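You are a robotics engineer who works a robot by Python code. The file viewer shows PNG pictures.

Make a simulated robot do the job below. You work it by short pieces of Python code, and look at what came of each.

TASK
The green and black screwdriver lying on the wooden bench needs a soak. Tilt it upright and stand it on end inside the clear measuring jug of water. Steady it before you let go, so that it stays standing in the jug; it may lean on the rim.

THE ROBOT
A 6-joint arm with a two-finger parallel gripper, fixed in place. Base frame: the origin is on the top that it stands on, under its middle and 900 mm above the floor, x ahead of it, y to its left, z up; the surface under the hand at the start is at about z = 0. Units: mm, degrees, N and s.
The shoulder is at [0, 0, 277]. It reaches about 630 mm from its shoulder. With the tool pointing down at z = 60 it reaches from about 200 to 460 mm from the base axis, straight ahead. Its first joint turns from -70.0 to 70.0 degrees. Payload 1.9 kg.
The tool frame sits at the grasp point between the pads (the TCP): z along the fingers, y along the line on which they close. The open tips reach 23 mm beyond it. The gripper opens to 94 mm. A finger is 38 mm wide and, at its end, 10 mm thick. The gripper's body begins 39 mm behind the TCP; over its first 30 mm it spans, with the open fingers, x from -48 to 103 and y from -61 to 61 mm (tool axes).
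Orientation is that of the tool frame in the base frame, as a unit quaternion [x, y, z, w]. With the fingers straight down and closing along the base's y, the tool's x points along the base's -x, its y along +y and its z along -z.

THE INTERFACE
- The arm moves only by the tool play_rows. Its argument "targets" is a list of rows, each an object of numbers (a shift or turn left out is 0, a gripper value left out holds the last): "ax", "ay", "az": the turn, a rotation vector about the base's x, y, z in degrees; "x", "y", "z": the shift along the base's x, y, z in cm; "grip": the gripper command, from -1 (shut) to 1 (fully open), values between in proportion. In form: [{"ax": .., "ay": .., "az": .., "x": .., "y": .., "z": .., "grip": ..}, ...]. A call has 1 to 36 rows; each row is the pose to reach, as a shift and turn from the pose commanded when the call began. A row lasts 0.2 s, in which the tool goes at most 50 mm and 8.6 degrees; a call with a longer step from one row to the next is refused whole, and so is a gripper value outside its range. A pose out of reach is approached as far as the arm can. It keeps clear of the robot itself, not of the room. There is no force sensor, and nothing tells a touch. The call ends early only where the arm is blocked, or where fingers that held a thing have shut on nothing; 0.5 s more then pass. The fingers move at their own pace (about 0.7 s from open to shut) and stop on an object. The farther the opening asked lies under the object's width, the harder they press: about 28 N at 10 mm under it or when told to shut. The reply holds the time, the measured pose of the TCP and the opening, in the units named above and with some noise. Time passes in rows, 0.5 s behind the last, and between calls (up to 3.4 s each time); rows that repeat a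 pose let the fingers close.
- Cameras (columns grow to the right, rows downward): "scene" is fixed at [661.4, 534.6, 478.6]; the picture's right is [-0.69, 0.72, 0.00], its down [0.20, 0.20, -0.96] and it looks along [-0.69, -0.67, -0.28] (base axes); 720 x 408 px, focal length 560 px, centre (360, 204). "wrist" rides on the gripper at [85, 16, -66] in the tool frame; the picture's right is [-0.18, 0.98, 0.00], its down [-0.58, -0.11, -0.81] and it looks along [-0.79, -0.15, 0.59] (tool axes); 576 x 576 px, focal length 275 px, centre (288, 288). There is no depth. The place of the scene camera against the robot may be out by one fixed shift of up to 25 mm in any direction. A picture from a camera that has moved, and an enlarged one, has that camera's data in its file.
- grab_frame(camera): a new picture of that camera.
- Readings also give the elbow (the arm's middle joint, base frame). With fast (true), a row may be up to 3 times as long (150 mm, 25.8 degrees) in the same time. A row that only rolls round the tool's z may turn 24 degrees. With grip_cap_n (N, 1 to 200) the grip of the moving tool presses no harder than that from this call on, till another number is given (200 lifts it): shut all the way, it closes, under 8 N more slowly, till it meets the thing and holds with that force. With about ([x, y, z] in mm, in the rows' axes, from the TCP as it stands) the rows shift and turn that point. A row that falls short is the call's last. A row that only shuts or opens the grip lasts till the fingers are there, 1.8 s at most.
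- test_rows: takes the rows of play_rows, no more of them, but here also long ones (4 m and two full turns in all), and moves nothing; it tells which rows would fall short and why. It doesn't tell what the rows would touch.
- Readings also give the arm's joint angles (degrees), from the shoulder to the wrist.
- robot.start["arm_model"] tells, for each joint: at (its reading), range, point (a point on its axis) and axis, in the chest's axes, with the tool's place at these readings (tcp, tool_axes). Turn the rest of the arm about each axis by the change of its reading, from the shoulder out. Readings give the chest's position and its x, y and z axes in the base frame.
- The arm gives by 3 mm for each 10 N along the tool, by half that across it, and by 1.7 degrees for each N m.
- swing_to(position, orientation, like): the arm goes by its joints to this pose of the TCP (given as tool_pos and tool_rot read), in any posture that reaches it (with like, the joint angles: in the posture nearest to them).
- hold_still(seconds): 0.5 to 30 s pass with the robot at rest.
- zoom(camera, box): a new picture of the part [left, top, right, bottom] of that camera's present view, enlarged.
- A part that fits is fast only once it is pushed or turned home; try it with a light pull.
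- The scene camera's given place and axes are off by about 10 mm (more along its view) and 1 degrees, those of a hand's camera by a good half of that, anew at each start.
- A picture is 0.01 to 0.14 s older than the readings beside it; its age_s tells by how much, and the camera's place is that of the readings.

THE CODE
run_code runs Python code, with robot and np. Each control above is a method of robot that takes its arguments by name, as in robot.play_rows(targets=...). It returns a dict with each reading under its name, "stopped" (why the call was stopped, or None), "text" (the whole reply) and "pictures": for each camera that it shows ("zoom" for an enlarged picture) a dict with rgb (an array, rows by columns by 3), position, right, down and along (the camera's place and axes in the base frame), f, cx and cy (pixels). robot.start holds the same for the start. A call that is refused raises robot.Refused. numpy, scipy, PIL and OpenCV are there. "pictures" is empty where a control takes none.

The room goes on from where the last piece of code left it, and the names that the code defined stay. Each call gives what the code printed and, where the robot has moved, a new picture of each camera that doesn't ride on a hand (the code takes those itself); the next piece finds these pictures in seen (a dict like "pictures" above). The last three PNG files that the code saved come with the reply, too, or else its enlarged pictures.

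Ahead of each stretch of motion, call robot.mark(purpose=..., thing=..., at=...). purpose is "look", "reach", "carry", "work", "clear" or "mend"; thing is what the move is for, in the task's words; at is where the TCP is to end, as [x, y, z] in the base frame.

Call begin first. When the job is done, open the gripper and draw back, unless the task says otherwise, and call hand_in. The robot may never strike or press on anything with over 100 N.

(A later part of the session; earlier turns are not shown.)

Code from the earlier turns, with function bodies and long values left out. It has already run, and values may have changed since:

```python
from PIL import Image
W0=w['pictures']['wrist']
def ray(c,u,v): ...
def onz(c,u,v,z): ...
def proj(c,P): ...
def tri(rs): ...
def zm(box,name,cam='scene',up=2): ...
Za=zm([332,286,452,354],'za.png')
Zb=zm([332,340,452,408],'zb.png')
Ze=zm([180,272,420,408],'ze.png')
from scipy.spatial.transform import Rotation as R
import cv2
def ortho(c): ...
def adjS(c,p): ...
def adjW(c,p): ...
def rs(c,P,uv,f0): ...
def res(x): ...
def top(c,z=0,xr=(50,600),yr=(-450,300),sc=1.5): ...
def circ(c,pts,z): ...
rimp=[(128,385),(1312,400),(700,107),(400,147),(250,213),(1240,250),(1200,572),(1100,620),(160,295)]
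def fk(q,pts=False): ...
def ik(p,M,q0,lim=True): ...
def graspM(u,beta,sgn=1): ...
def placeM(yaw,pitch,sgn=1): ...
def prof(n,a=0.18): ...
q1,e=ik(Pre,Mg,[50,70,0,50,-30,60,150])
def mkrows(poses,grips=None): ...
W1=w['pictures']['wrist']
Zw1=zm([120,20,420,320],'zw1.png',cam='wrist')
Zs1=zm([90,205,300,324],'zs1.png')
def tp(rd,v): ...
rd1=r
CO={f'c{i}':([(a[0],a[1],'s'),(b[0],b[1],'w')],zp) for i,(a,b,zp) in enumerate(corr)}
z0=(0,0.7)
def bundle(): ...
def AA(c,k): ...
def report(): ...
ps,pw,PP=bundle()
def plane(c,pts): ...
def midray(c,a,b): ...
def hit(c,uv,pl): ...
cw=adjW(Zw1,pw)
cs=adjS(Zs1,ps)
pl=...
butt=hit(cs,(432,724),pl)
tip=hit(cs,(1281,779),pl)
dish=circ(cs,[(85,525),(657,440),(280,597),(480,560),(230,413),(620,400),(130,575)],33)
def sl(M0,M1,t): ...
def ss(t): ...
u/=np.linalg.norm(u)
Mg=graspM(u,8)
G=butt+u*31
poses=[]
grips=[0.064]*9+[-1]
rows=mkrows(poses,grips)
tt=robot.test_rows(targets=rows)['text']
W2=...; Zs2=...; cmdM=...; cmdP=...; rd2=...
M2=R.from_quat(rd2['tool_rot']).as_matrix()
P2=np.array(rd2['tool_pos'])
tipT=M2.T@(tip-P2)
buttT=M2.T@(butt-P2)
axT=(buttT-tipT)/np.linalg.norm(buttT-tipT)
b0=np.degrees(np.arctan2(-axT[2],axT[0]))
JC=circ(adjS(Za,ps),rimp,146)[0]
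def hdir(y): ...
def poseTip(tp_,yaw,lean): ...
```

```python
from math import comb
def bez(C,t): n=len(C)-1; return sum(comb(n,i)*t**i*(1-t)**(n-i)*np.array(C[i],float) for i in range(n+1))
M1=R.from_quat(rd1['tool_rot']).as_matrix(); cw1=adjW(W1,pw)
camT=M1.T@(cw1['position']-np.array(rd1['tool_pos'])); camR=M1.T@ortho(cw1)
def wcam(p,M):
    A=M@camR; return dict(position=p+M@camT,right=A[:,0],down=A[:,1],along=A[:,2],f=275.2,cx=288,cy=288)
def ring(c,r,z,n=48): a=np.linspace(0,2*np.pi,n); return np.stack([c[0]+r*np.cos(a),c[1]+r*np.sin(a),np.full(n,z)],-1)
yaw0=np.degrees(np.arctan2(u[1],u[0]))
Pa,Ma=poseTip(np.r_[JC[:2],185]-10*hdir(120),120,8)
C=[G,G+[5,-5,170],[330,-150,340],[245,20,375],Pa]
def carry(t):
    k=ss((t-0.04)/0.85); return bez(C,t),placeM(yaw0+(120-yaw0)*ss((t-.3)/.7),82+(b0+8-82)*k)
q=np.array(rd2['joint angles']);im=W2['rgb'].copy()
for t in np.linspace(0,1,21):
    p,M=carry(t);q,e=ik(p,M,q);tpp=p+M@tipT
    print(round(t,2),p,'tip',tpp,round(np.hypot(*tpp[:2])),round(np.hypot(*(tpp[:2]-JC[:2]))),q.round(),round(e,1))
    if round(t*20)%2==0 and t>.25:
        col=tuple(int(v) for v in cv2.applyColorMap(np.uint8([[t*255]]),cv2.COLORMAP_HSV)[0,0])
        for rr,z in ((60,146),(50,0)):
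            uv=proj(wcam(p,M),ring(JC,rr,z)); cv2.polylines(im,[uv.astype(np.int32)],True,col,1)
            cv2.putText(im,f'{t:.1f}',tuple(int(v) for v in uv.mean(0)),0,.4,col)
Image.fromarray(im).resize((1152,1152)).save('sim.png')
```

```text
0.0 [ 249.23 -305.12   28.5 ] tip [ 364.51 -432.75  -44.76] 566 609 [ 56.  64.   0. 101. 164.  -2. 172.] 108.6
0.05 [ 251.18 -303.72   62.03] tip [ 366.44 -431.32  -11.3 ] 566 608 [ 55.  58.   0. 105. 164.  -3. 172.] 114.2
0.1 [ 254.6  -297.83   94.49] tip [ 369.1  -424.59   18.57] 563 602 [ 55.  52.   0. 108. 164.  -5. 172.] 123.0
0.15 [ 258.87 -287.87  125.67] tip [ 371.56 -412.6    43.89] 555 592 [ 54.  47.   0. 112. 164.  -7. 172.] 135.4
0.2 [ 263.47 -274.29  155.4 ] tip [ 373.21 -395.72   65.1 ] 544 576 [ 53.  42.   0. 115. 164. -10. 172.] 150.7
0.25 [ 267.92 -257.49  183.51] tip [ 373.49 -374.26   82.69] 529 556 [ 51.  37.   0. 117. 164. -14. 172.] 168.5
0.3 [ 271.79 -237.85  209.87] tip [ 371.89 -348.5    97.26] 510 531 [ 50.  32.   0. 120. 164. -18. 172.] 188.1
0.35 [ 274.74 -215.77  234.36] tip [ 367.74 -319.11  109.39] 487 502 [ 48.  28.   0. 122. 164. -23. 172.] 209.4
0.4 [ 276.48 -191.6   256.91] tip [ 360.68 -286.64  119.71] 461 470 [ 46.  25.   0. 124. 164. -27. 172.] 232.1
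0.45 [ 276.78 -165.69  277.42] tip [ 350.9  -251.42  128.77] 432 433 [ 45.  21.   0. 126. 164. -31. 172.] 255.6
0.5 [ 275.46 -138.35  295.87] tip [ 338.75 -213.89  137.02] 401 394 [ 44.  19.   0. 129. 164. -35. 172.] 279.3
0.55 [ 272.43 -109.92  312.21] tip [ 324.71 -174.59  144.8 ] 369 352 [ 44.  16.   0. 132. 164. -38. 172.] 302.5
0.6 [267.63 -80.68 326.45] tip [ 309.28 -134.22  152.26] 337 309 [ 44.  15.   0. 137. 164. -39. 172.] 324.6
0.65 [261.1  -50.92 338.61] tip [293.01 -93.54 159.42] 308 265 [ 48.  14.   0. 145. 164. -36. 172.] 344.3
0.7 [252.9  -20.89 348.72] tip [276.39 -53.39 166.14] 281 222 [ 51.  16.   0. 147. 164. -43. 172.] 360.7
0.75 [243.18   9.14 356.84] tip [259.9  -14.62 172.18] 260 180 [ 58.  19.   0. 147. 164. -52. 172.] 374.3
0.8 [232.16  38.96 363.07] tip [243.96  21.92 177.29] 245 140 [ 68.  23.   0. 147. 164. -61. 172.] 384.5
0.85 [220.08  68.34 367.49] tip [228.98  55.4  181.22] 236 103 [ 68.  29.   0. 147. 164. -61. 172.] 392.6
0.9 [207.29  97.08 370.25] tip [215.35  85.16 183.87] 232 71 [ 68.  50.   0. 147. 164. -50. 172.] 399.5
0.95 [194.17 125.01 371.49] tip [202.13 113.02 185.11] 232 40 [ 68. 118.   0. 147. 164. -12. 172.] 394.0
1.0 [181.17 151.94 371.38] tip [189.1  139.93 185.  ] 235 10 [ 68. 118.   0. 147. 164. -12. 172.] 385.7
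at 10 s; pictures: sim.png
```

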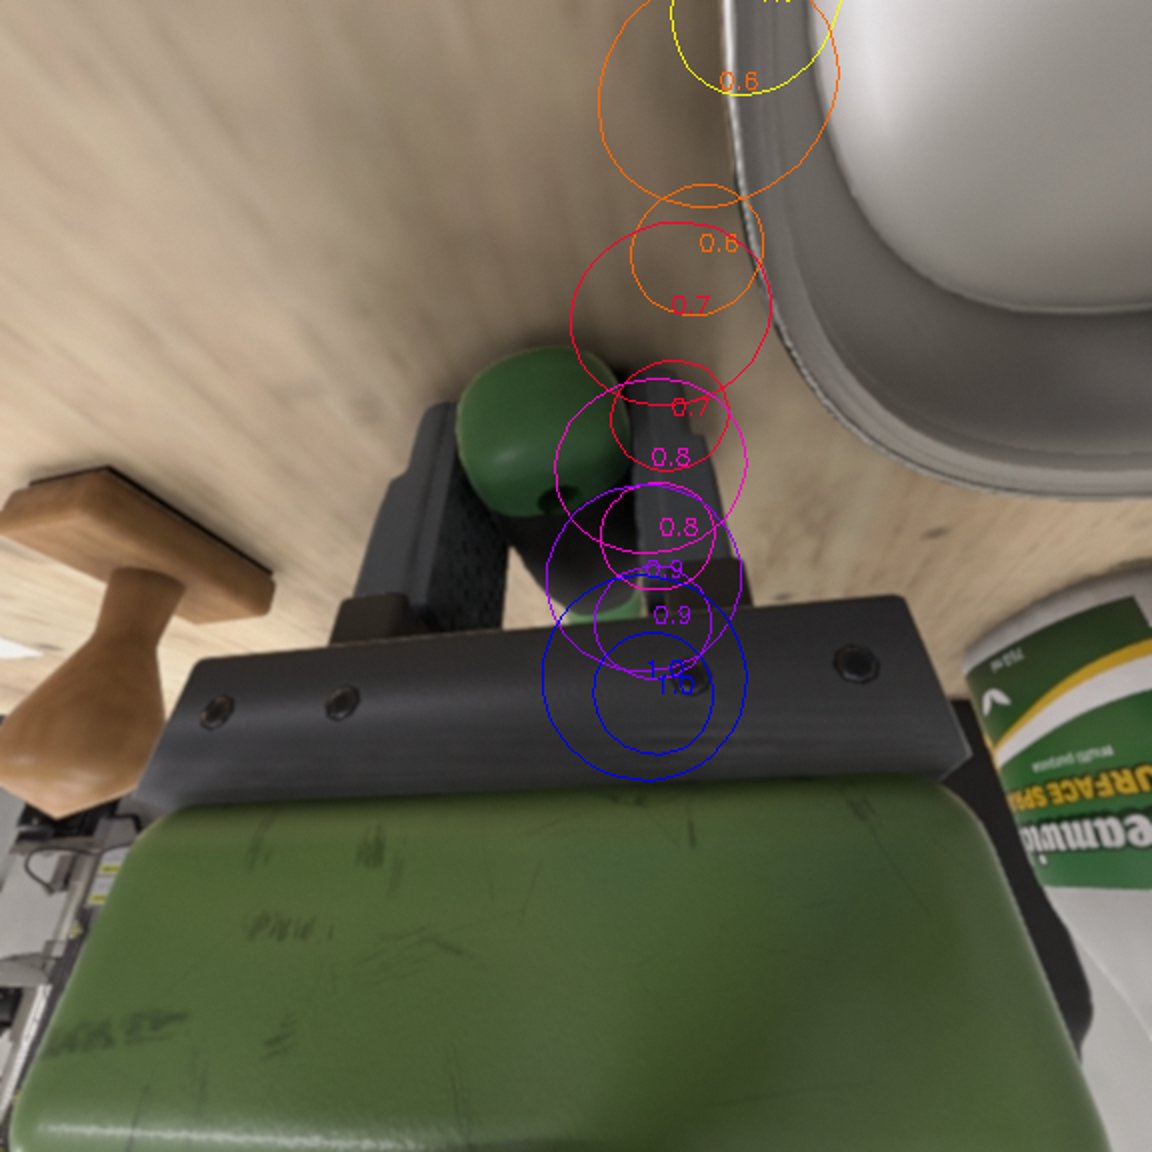

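```python
print('bottle',onz(adjS(Zs2,ps),1280/2,375/2,0))
qg=ik(G,Mg,rd2['joint angles'])[0]; qa=ik(Pa,Ma,[-5,12,0,112,17,120,8])[0];print(qg,qa)
C=[G,G+[3,-3,170],[340,-160,330],[255,20,375],Pa]
def carry(t):
    k=np.interp(np.clip((t-0.05)/0.92,0,1),np.linspace(0,1,201),np.r_[0,prof(200,0.2)]); return bez(C,t),fk(qg+(qa-qg)*k)[1]
def show(path,ts):
  q=qg.copy();im=W2['rgb'].copy()
  for t in ts:
    p,M=path(t);q,e=ik(p,M,q);tpp=p+M@tipT
    print(round(t,2),p.round(),'tip',tpp.round(),round(np.hypot(*tpp[:2])),round(np.hypot(*(tpp[:2]-JC[:2]))),q.round(),round(e,1),'tilt',round(np.degrees(np.arccos((M@axT)[2]))))
    if round(t*20)%2==0 and t>.25:
        col=tuple(int(v) for v in cv2.applyColorMap(np.uint8([[t*255]]),cv2.COLORMAP_HSV)[0,0])
        for rr,z in ((60,146),(50,0)):
            cc=wcam(p,M)
            if (np.r_[JC[:2],z]-cc['position'])@cc['along']<70: continue
            uv=proj(cc,ring(JC,rr,z)); cv2.polylines(im,[uv.astype(np.int32)],True,col,1)
            cv2.putText(im,f'{t:.1f}',tuple(int(v) for v in uv.mean(0)),0,.4,col)
  Image.fromarray(im).resize((1152,1152)).save('sim.png')
show(carry,np.linspace(0,1,21))
```

```text
bottle [  18.13 -305.49    0.  ]
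[ 50.62  75.48   0.    58.89 -17.4   62.77 160.88] [ -3.44  12.72   0.   112.18  16.13 122.69   5.48]
0.0 [ 249. -305.   28.] tip [ 125. -167.    5.] 209 321 [ 51.  75.   0.  59. -17.  63. 161.] 0.0 tilt 87
0.05 [ 251. -304.   62.] tip [ 127. -166.   39.] 209 320 [ 50.  70.   0.  62. -18.  66. 160.] 0.0 tilt 87
0.1 [ 255. -298.   94.] tip [ 128. -162.   72.] 206 316 [ 50.  64.   0.  64. -19.  70. 158.] 0.0 tilt 87
0.15 [ 259. -288.  125.] tip [ 122. -163.  106.] 203 317 [ 49.  60.   0.  65. -20.  76. 152.] 0.0 tilt 88
0.2 [ 264. -275.  154.] tip [ 111. -169.  139.] 202 326 [ 48.  57.   0.  64. -21.  85. 140.] 0.0 tilt 89
0.25 [ 270. -259.  181.] tip [ 101. -180.  168.] 206 339 [ 46.  54.   0.  62. -22.  94. 127.] 0.0 tilt 90
0.3 [ 274. -240.  207.] tip [  95. -191.  192.] 213 351 [ 45.  51.   0.  61. -24. 103. 114.] 0.0 tilt 89
0.35 [ 278. -218.  231.] tip [  94. -199.  209.] 220 359 [ 43.  49.   0.  60. -25. 111. 101.] 0.0 tilt 87
0.4 [ 281. -194.  253.] tip [  97. -205.  221.] 226 364 [ 41.  46.   0.  61. -26. 119.  88.] 0.0 tilt 83
0.45 [ 282. -169.  274.] tip [ 105. -206.  227.] 231 363 [ 39.  44.   0.  62. -27. 126.  76.] 0.0 tilt 79
0.5 [ 281. -142.  292.] tip [ 116. -201.  228.] 232 356 [ 37.  41.   0.  64. -28. 132.  64.] 0.0 tilt 73
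0.55 [ 279. -113.  309.] tip [ 130. -189.  224.] 230 342 [ 34.  38.   0.  67. -28. 137.  52.] 0.0 tilt 66
0.6 [274. -84. 323.] tip [ 146. -171.  218.] 225 322 [ 32.  35.   0.  71. -27. 140.  42.] 0.0 tilt 59
0.65 [268. -54. 336.] tip [ 163. -144.  209.] 218 293 [ 29.  32.   0.  76. -25. 143.  32.] 0.0 tilt 50
0.7 [260. -23. 346.] tip [ 180. -110.  201.] 211 258 [ 25.  29.   0.  81. -22. 144.  22.] 0.0 tilt 42
0.75 [249.   7. 355.] tip [195. -68. 192.] 206 217 [ 21.  26.   0.  86. -18. 144.  13.] 0.0 tilt 32
0.8 [238.  37. 362.] tip [208. -19. 186.] 209 170 [ 17.  23.   0.  92. -14. 144.   5.] 0.0 tilt 23
0.85 [225.  67. 367.] tip [215.  32. 183.] 218 121 [ 13.  21.   0.  98.  -8. 142.  -2.] 0.0 tilt 14
0.9 [211.  97. 370.] tip [214.  78. 184.] 228 77 [  8.  19.   0. 103.  -1. 137.  -4.] 0.0 tilt 9
0.95 [196. 125. 371.] tip [204. 113. 185.] 233 41 [  2.  16.   0. 108.   8. 130.  -1.] 0.0 tilt 8
1.0 [181. 152. 371.] tip [189. 140. 185.] 235 10 [ -3.  13.   0. 112.  16. 123.   5.] 0.0 tilt 8
at 10 s; pictures: sim.png
```

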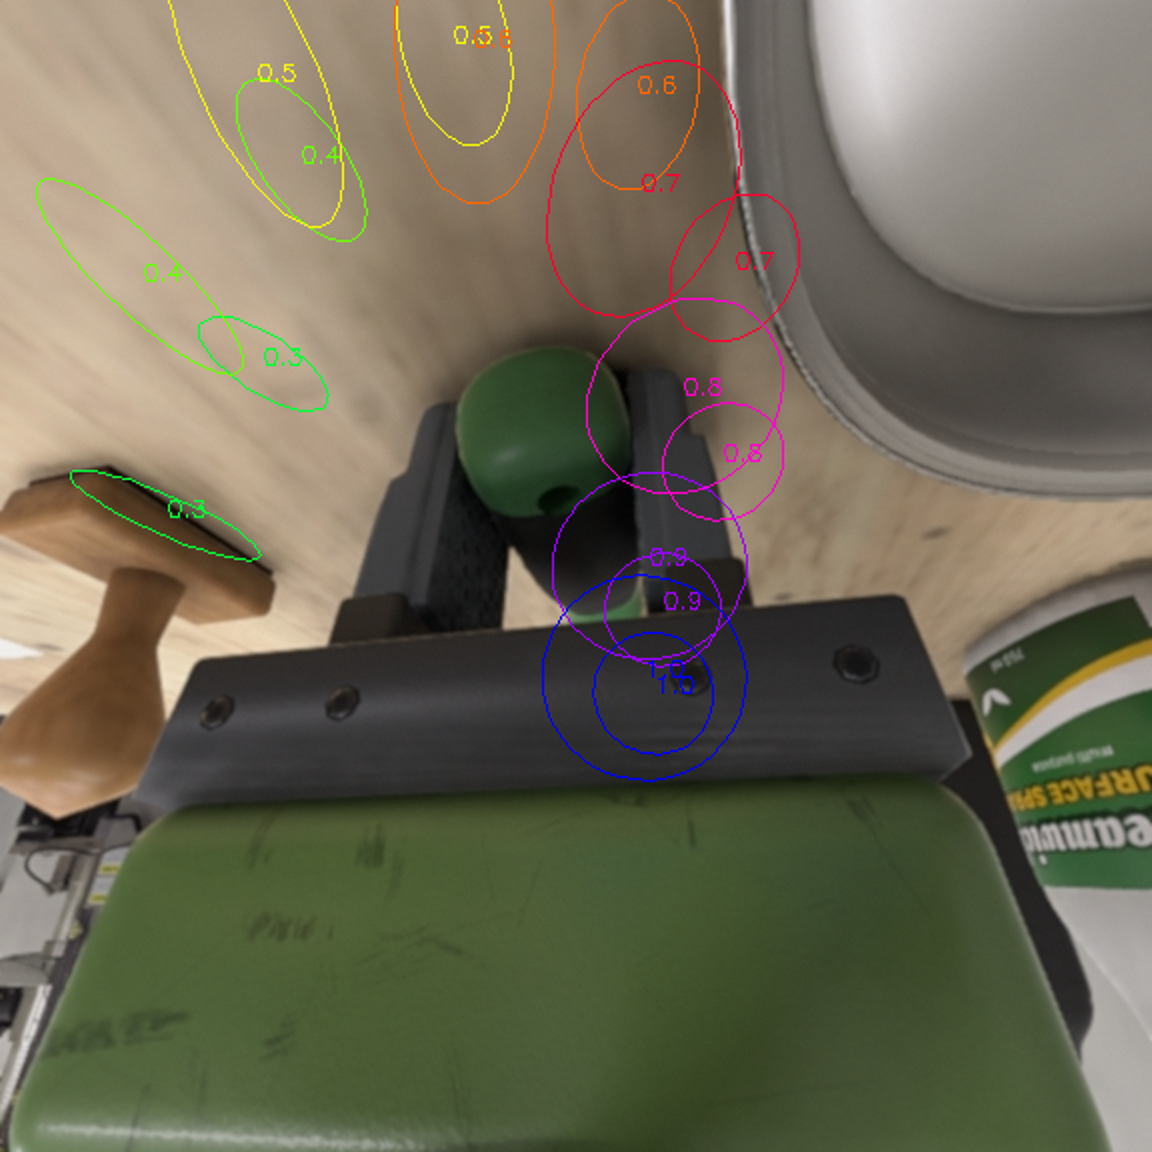

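```python
def timed(path,t0,t1,vmm=28,vdeg=7.0,a=0.2,nmin=4):
    ts=np.linspace(t0,t1,200);PM=[path(t) for t in ts]
    ds=[np.hypot(np.linalg.norm(b[0]-a_[0])/vmm,np.degrees(R.from_matrix(b[1]@a_[1].T).magnitude())/vdeg) for a_,b in zip(PM,PM[1:])]
    S=np.r_[0,np.cumsum(ds)];n=max(nmin,int(np.ceil(S[-1]/(1-0.9*a))))
    return [path(np.interp(k*S[-1],S,ts)) for k in prof(n,a)]
poses=timed(carry,0,0.72,vmm=36,vdeg=9,a=0.2);print(len(poses))
rows=mkrows(poses)
tt=robot.test_rows(targets=rows)['text'];print(tt)
Pf,Mf=poseTip(np.r_[JC[:2],6]-12*hdir(120),120,20)
if 'every row' in tt:
    robot.mark(purpose='carry',thing='green and black screwdriver',at=[float(v) for v in Pf])
    rd3=robot.play_rows(targets=rows); print(rd3['text'],rd3['stopped']); cmdP,cmdM=poses[-1];print(cmdP,R.from_matrix(cmdM).as_quat())
    W3=robot.grab_frame(camera='wrist')['pictures']['wrist']; Image.fromarray(W3['rgb']).resize((1152,1152),Image.LANCZOS).save('w3.png')
    Zw3=zm([245,30,435,220],'zw3.png',cam='wrist')
    Zs3=zm([150,120,450,290],'zs3.png')
```

```text
26
max step [29.7   7.16]
every row is in reach
t: 12.2
tool_pos: [268.1, -263.1, 171.7]
tool_rot: [0.965, -0.231, -0.072, -0.101]
opening: 0.1
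joint angles: [46.8, 54.5, 0.0, 63.4, -21.2, 89.9, 131.5]
elbow: [152.0, -162.0, 407.3]
joints allow a turn about the tool's z of: [40.0, -300.0]
chest position: [-0.7, 0.2, 277.1]
chest axes: [[1.0, 0.0, 0.0], [0.0, 1.0, 0.0], [0.0, 0.0, 1.0]]
stopped in row 8: the held thing left the tool; the commanded pose is now the measured one stopped in row 8: the held thing left the tool; the commanded pose is now the measured one
[255.68 -11.18 349.76] [ 0.68  0.58  0.13 -0.44]
at 12 s; pictures: scene, w3.png, zw3.png, zs3.png
```

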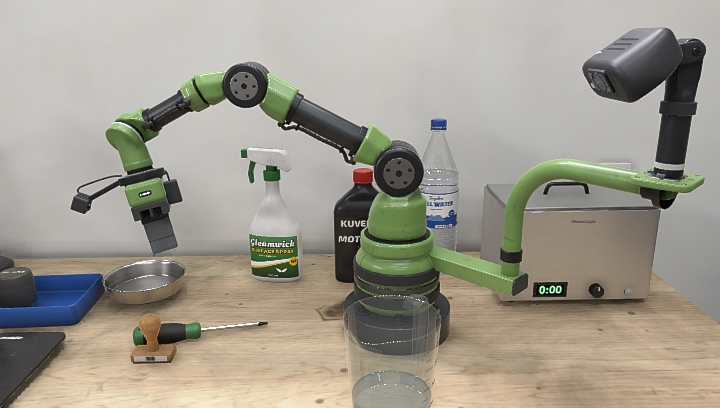

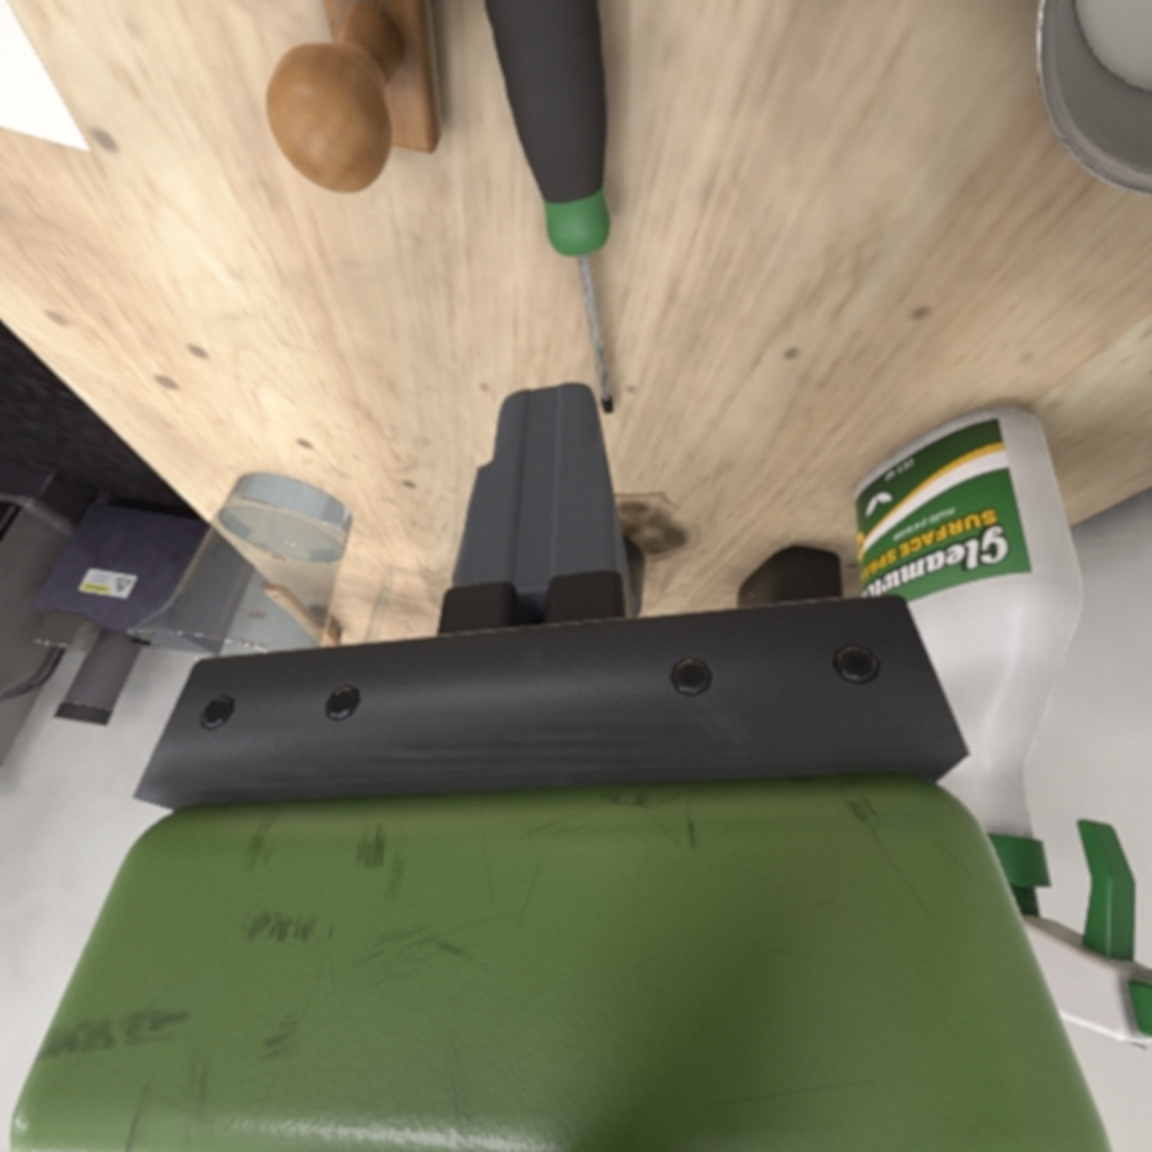

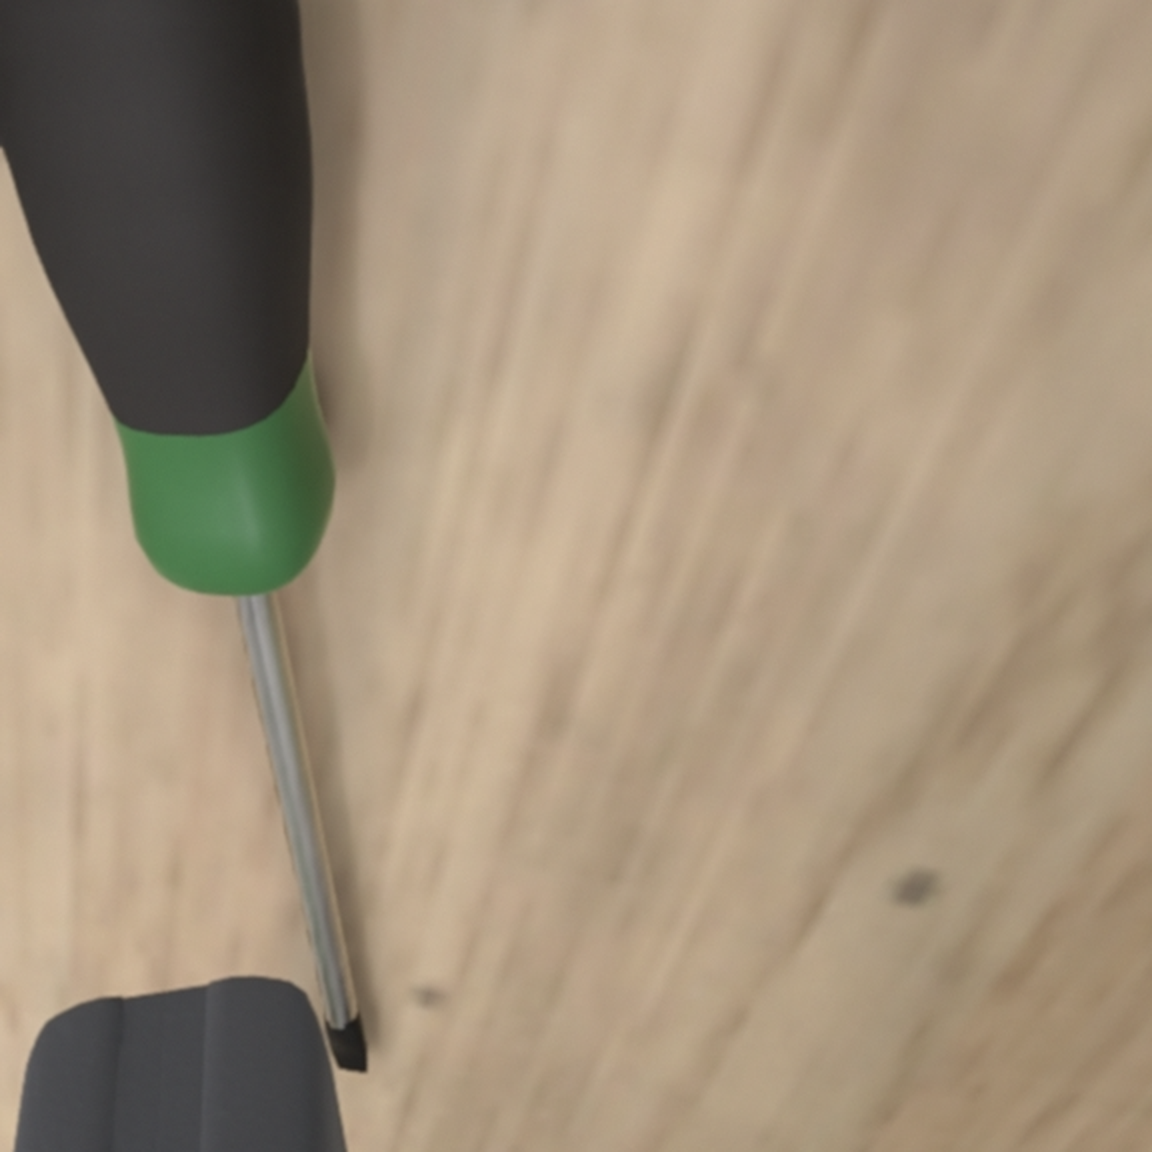

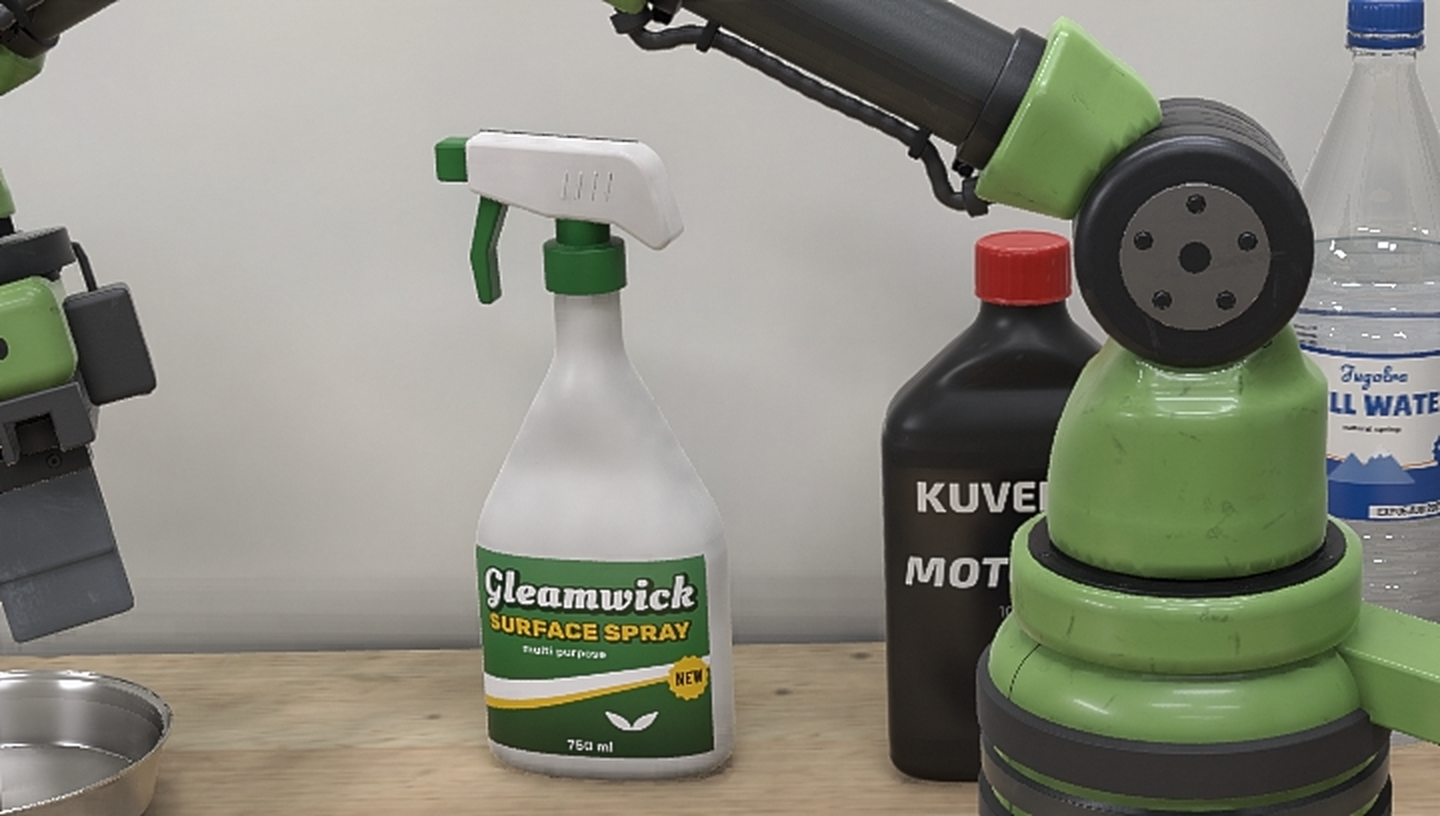

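```python
cmdP=np.array(rd3['tool_pos']);cmdM=R.from_quat(rd3['tool_rot']).as_matrix()
Zs4=zm([120,285,280,375.67],'zs4.png')
Zw4=zm([50,215,190,355],'zw4.png',cam='wrist')
Zw5=zm([120,0,340,220],'zw5.png',cam='wrist')
for z in (W3,Zw3,Zs4,Zw4,Zw5): print({k:v for k,v in z.items() if k!='rgb'},z['rgb'].shape)
```

```text
{'position': array([ 342.8, -330.6,  218. ]), 'right': array([-0.61, -0.78, -0.13]), 'down': array([-0.39,  0.16,  0.91]), 'along': array([-0.69,  0.6 , -0.4 ]), 'f': 275.2, 'cx': 288.0, 'cy': 288.0, 'age_s': 0.057} (576, 576, 3)
{'position': array([ 342.8, -330.8,  218.1]), 'right': array([-0.61, -0.78, -0.13]), 'down': array([-0.39,  0.16,  0.91]), 'along': array([-0.69,  0.61, -0.4 ]), 'f': 834.3, 'cx': 130.4, 'cy': 782.1, 'age_s': 0.025} (576, 576, 3)
{'position': array([661.4, 534.6, 478.6]), 'right': array([-0.69,  0.72,  0.  ]), 'down': array([ 0.2 ,  0.2 , -0.96]), 'along': array([-0.69, -0.67, -0.28]), 'f': 2521.3, 'cx': 1079.7, 'cy': -364.4, 'age_s': 0.049} (408, 720, 3)
{'position': array([ 342.8, -330.8,  218.1]), 'right': array([-0.61, -0.78, -0.13]), 'down': array([-0.39,  0.16,  0.91]), 'along': array([-0.69,  0.61, -0.4 ]), 'f': 1132.2, 'cx': 979.2, 'cy': 300.3, 'age_s': 0.025} (576, 576, 3)
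{'position': array([ 342.8, -330.8,  218.1]), 'right': array([-0.61, -0.78, -0.13]), 'down': array([-0.39,  0.16,  0.91]), 'along': array([-0.69,  0.61, -0.4 ]), 'f': 720.5, 'cx': 439.9, 'cy': 754.0, 'age_s': 0.025} (576, 576, 3)
at 12 s; pictures: zs4.png, zw4.png, zw5.png
```

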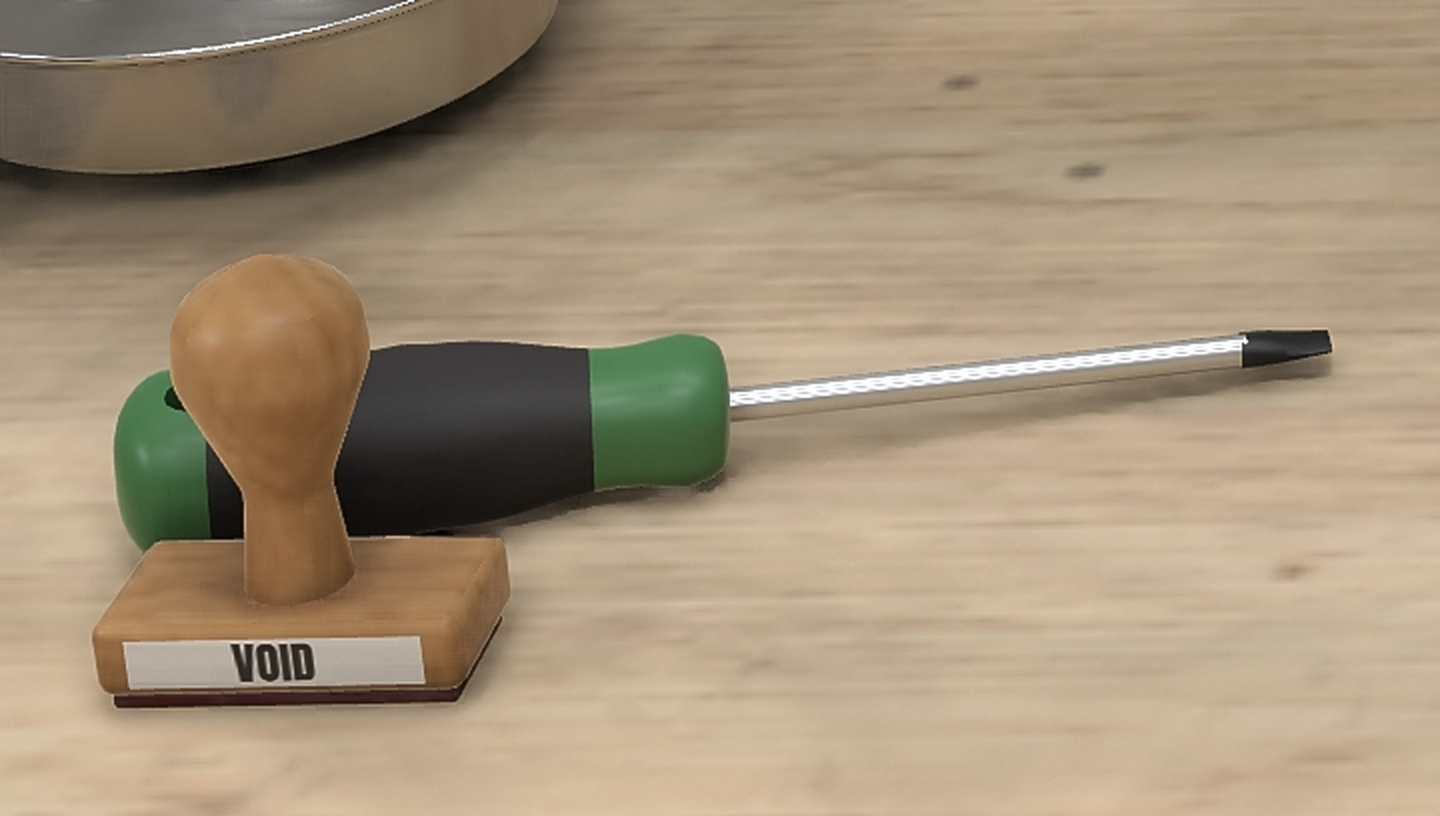

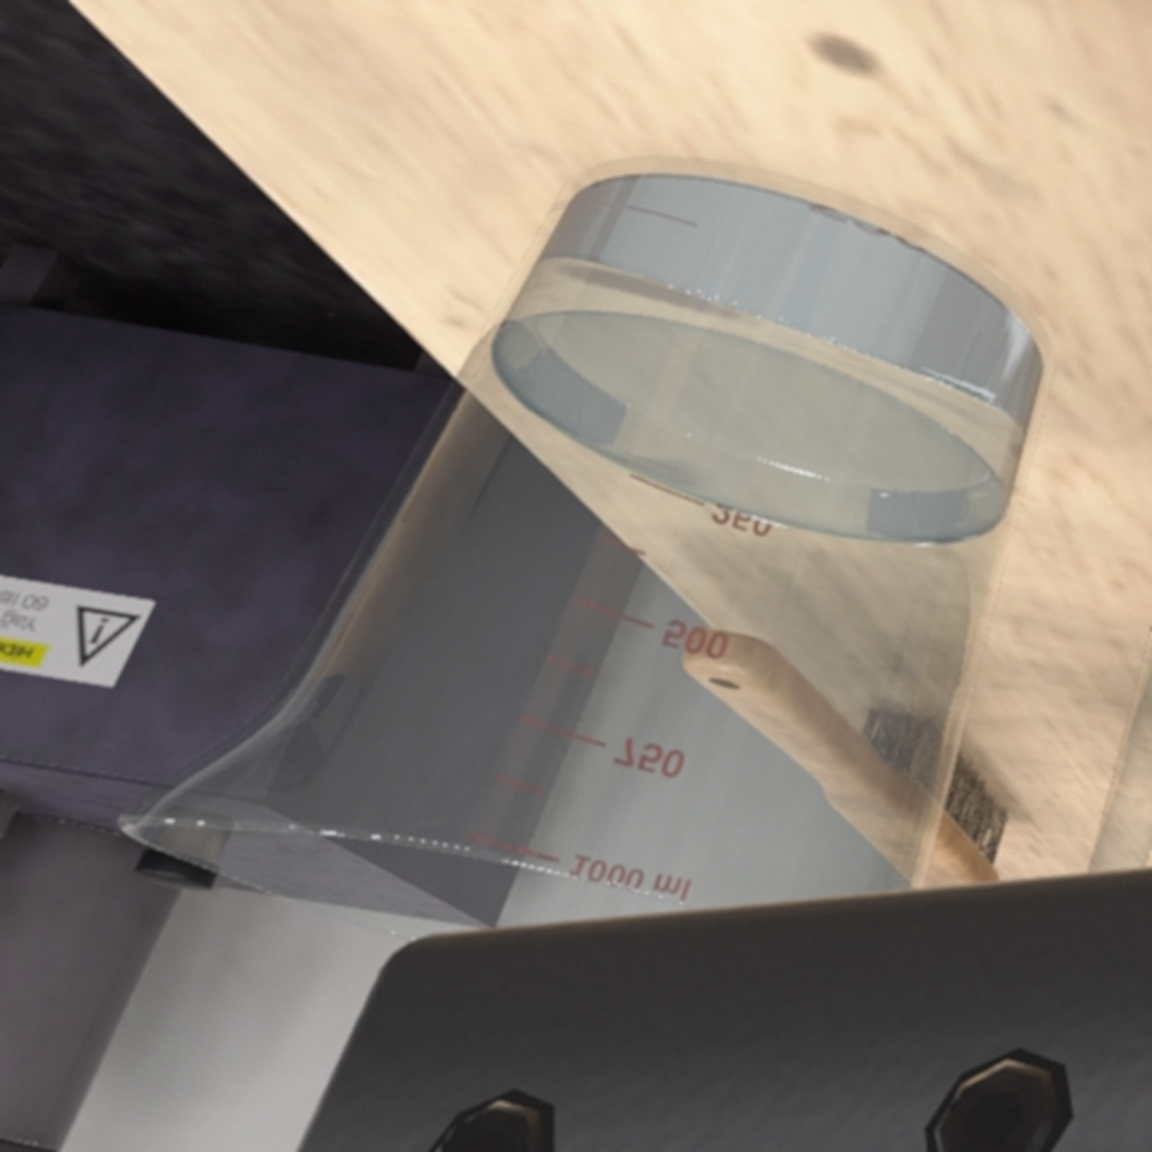

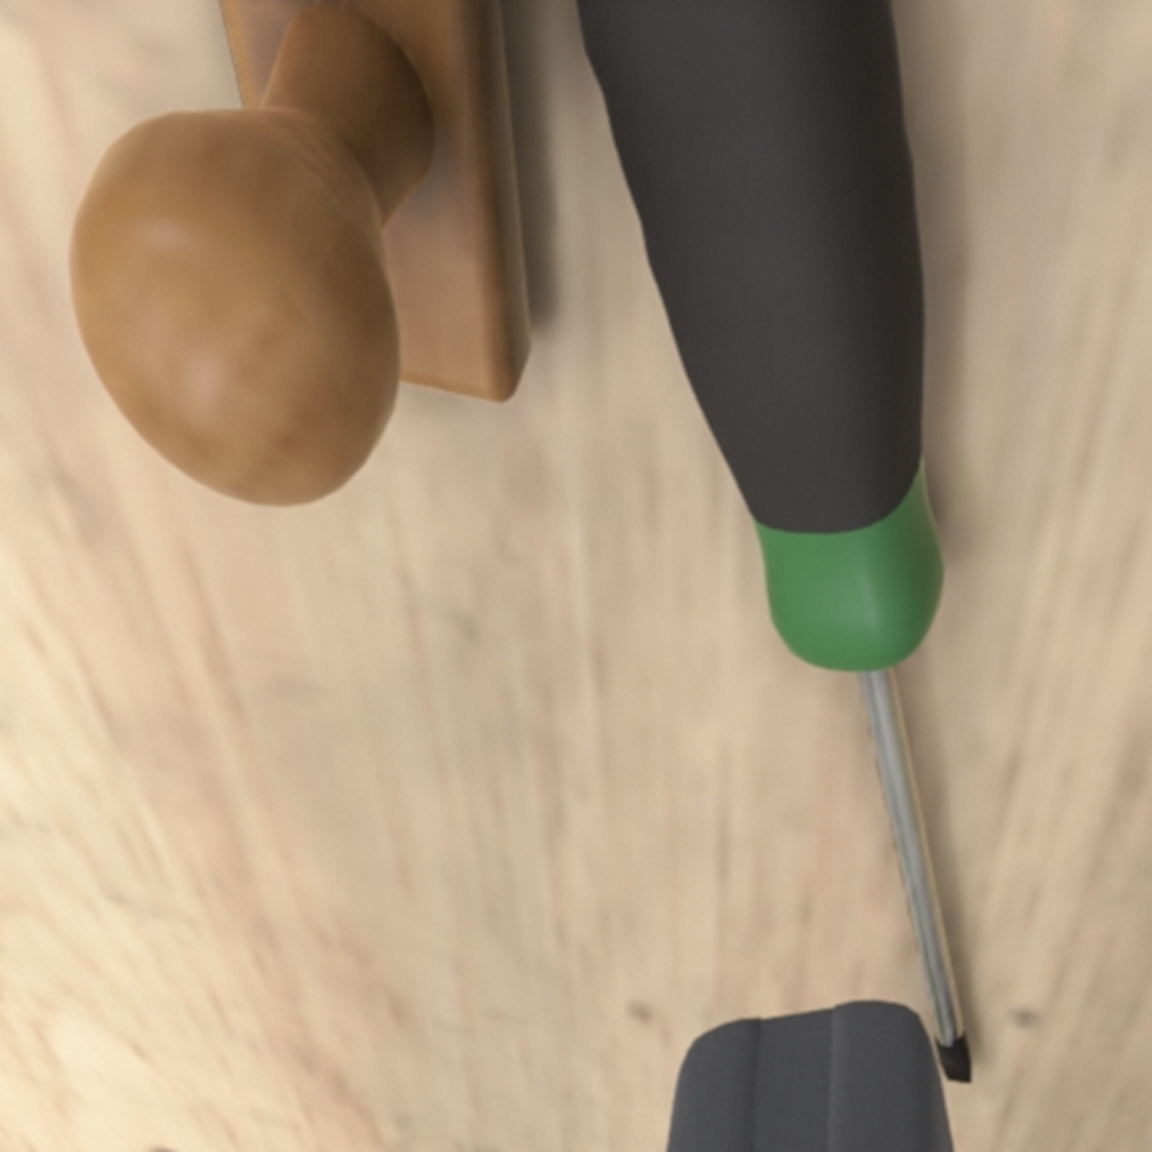

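```python
CO['k1'][0].append((W3,(920,313),'w')); CO['k2'][0].append((Zw5,(639,1012),'w')); CO['k6'][0].append((Zw5,(1022,1017),'w')) if False else None
CO['k3'][0].append((Zw4,(843,53),'w')); CO['k7'][0].append((W3,(104,139),'w')); CO['k8'][0].append((W3,(90,150),'w'))
CO['k9']=([(Zs4,(1085,171),'s'),(Zw3,(914,888),'w')],z0)
CO['k10']=([(Ze,(982,590),'s'),(W3,(408,484),'w')],z0)
CO['k11']=([(W0,(612,40),'w'),(W3,(198,351),'w')],z0)
CO['k12']=([(W0,(711,18),'w'),(W3,(167,382),'w')],z0)
CO['tip2']=([(Zs4,(1331,341),'s'),(Zw5,(959,1080),'w')],None)
CO['knob2']=([(Zs4,(269,345),'s'),(Zw5,(236,305),'w')],None)
CO['sc2']=([(Zs4,(500,541),'s'),(Zw5,(505,395),'w')],None)
CO['m1000']=([(Zb,(1242,80),'s'),(Zw4,(559,860),'w')],None)
CO['m750']=([(Zb,(1218,311),'s'),(Zw4,(606,744),'w')],None)
CO['m500']=([(Zb,(1193,549),'s'),(Zw4,(654,625),'w')],None)
CO['m500b']=([(Zb,(1098,627),'s'),(Zw4,(575,599),'w')],None)
CO['m1000b']=([(Zb,(1138,156),'s'),(Zw4,(473,837),'w')],None)
ps,pw,PP=bundle();report()
cs=adjS(Zs4,ps);cw=adjW(Zw5,pw);cj=adjW(Zw4,pw)
for z in (138,142,146,150): print('rim',z,circ(adjS(Za,ps),rimp,z))
print('base',circ(cj,[(566,180),(610,160),(700,158),(800,180),(900,222),(1000,285),(1052,350)],0))
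pl=plane(cw,[midray(cw,(600,90),(892,10)),midray(cw,(680,360),(923,290)),midray(cw,(755,520),(921,465)),(877,672),(951,1040),(959,1080)])
for n,uv in dict(butt=(114,458),mid=(450,436),neck=(592,420),shaft=(730,404),blade=(1243,351),tip=(1331,341)).items(): print(n,hit(cs,uv,pl))
```

```text
[-12.53  15.98  -5.1   -0.31  -0.57   0.22   3.86   8.14  -5.15   0.08
  -0.13  -0.39  87.22] 
sd [1.3  1.81 1.34 0.09 0.09 0.11 0.71 0.64 0.68 0.12 0.16 0.11 0.64] 
rms 0.4782836933234825 max 2.0612953549390163
KN s (298.0, 581.0) [0.29 0.04]
KN s (634.0, 514.0) [0.1  0.03]
KN s (840.0, 757.0) [-0.41 -0.07]
KN w (663.0, 843.0) [ 1.13 -2.18]
KN w (812.0, 1055.0) [-0.09  0.26]
KN w (784.0, 349.0) [-0.96 -1.08]
KN w (766.0, 482.0) [-0.74  1.2 ]
KN s (484, 395) [ 0.11 -0.33]
KN s (620, 379) [-0.01 -0.21]
KN s (461, 540) [ 0.48 -1.42]
c0 [ 328.39 -209.36   61.96] [array([0.03, 0.01]), array([-0.03,  0.06])]
c1 [ 297.91 -196.77   16.13] [array([0.3 , 0.12]), array([-0.3 ,  0.54])]
c2 [ 317.08 -177.45   17.84] [array([0.33, 0.13]), array([-0.36,  0.66])]
c3 [ 358.8  -219.64   16.89] [array([0.16, 0.09]), array([-0.2,  0.4])]
c4 [ 455.53 -392.17   18.31] [array([-0.12,  0.1 ]), array([-0.08, -0.54])]
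c5 [ 483.91 -348.87   17.9 ] [array([-0.01,  0.19]), array([-0.26, -0.11])]
hole [ 257.24 -317.89   30.74] [array([-0.02,  0.02]), array([0.02, 0.02])]
tip [ 124.91 -167.33    4.35] [array([-0.15,  0.26]), array([0.36, 0.49])]
k1 [ 124.92 -324.36   -0.22] [array([-0.16, -0.1 ]), array([0.16, 0.58]), array([ 0.01, -0.31])]
k2 [ 195.05 -111.38   -0.1 ] [array([-0.02, -0.05]), array([0.05, 0.43]), array([ 0.02, -0.23])]
k3 [223.68  54.1   -0.05] [array([-0.09,  0.08]), array([0.22, 0.52]), array([ 0.05, -0.01])]
k4 [  50.24 -149.44   -0.04] [array([ 0.01, -0.09]), array([-0.09, -0.03])]
k5 [  67.98 -109.63    0.06] [array([ 0.05, -0.03]), array([-0.08, -0.26])]
k6 [ 150.19 -186.12    0.02] [array([-0.22,  0.37]), array([0.51, 0.6 ])]
k7 [375.95 -76.06  -0.09] [array([-0.06,  0.12]), array([0.7 , 1.03]), array([-0.12, -0.62])]
k8 [378.63 -65.05   0.04] [array([-0.06, -0.27]), array([1.01, 0.62]), array([-0.46, -0.65])]
k9 [ 130.36 -269.29   -0.15] [array([-0.06, -0.2 ]), array([-0.13,  0.04])]
k10 [150.33  25.55   0.05] [array([-0.01,  0.06]), array([0.1 , 0.02])]
k11 [307.    23.46   0.07] [array([-0.02, -0.24]), array([-0.17, -0.25])]
k12 [308.08  76.21   0.06] [array([ 0.03, -0.1 ]), array([-0.03, -0.22])]
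tip2 [ 144.7  -165.94    4.67] [array([ 0.01, -0.02]), array([-0.01, -0.04])]
knob2 [ 328.67 -210.28   60.58] [array([-0.37,  0.17]), array([0.15, 0.28])]
sc2 [ 297.48 -198.38   15.01] [array([ 0.06, -0.04]), array([-0.03, -0.07])]
m1000 [169.63 204.03 121.43] [array([ 0.01, -0.02]), array([-0.02, -0.09])]
m750 [170.15 202.38  94.98] [array([ 0.01, -0.02]), array([-0.03, -0.09])]
m500 [170.67 200.56  66.95] [array([ 0., -0.]), array([-0., -0.])]
m500b [187.51 201.67  67.1 ] [array([ 0.04, -0.07]), array([-0.1 , -0.31])]
m1000b [187.11 204.77 121.24] [array([ 0.06, -0.13]), array([-0.16, -0.58])]
rim 138 (array([172.26, 138.55,  61.44]), np.float64(0.8794139233601825))
rim 142 (array([177.94, 143.47,  60.71]), np.float64(0.8689290158865575))
rim 146 (array([183.62, 148.38,  59.97]), np.float64(0.8584441091863511))
rim 150 (array([189.3 , 153.29,  59.24]), np.float64(0.8479592024155309))
base (array([181.88, 150.93,  50.59]), np.float64(0.5952239156907595))
butt [ 334.18 -267.14   19.49]
mid [ 284.92 -240.3    13.8 ]
neck [ 263.26 -228.88   12.49]
shaft [ 241.84 -217.61   11.29]
blade [ 159.35 -173.82    5.44]
tip [ 144.64 -166.06    4.57]
at 12 s; pictures: none, as the robot has not moved
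```

```python
tip=np.array([144.7,-166.0,4.6]); butt=hit(cs,(114,458),pl); u=tip-butt;u[2]=0;Lh=np.linalg.norm(u);u/=Lh;print(Lh,u)
Mn=graspM(u,0); N=tip-u*119.5; N[2]=25.2; print(N,ik(N,Mn,rd3['joint angles']))
poses=[]
for t in prof(12,0.35):
    k=ss(t/0.6); poses.append((cmdP+(N-cmdP)*np.array([k,k,t]),sl(cmdM,Mn,k)))
knob=np.array([328.6,-210,60.])
def boxd(P,lo,hi): return np.linalg.norm(np.maximum(0,np.maximum(np.array(lo)-P,P-np.array(hi))))
def gd(P,p,M,op=48):
    v=M.T@(P-p); h=op/2+16
    return min(boxd(v,(-21,-h,-39),(21,h,23)),boxd(v,(-48,-61,-100),(28,61,-39)),boxd(v,(28,-10,-105),(105,40,-50)))
print('knob clearance',[round(gd(knob,p,M)-18) for p,M in poses])
grips=[0.0]*12+[-1]; poses.append(poses[-1])
rows=mkrows(poses,grips)
tt=robot.test_rows(targets=rows)['text'];print(tt)
if 'every row' in tt and min(gd(knob,p,M)-18 for p,M in poses)>12:
    robot.mark(purpose='mend',thing='green and black screwdriver',at=[float(v) for v in N])
    rd4=robot.play_rows(targets=rows); print(rd4['text'],rd4['stopped']); cmdP,cmdM=poses[-1]
    W4=robot.grab_frame(camera='wrist')['pictures']['wrist']; Image.fromarray(W4['rgb']).resize((1152,1152),Image.LANCZOS).save('w4.png')
    Zs5=zm([120,285,280,375.67],'zs5.png')
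```

```text
214.78531031823178 [-0.88  0.47  0.  ]
[ 250.12 -222.27   25.2 ] (array([ 41.63,  62.84,   0.  ,  96.47,  -6.07,  23.93, 160.42]), np.float64(2.9260094193896383e-11))
knob clearance [78, 72, 59, 44, 32, 26, 25, 25, 25, 20, 18, 18]
max step [22.1   4.24]
every row is in reach
t: 15.9
tool_pos: [249.7, -222.9, 26.3]
tool_rot: [0.971, -0.24, 0.0, -0.002]
opening: 26.5
joint angles: [41.8, 62.9, 0.0, 96.0, -5.5, 24.5, 159.2]
elbow: [179.0, -160.8, 372.0]
joints allow a turn about the tool's z of: [10.0, -330.0]
chest position: [-0.7, 0.2, 277.1]
chest axes: [[1.0, 0.0, 0.0], [0.0, 1.0, 0.0], [0.0, 0.0, 1.0]] None
at 16 s; pictures: scene, w4.png, zs5.png
```

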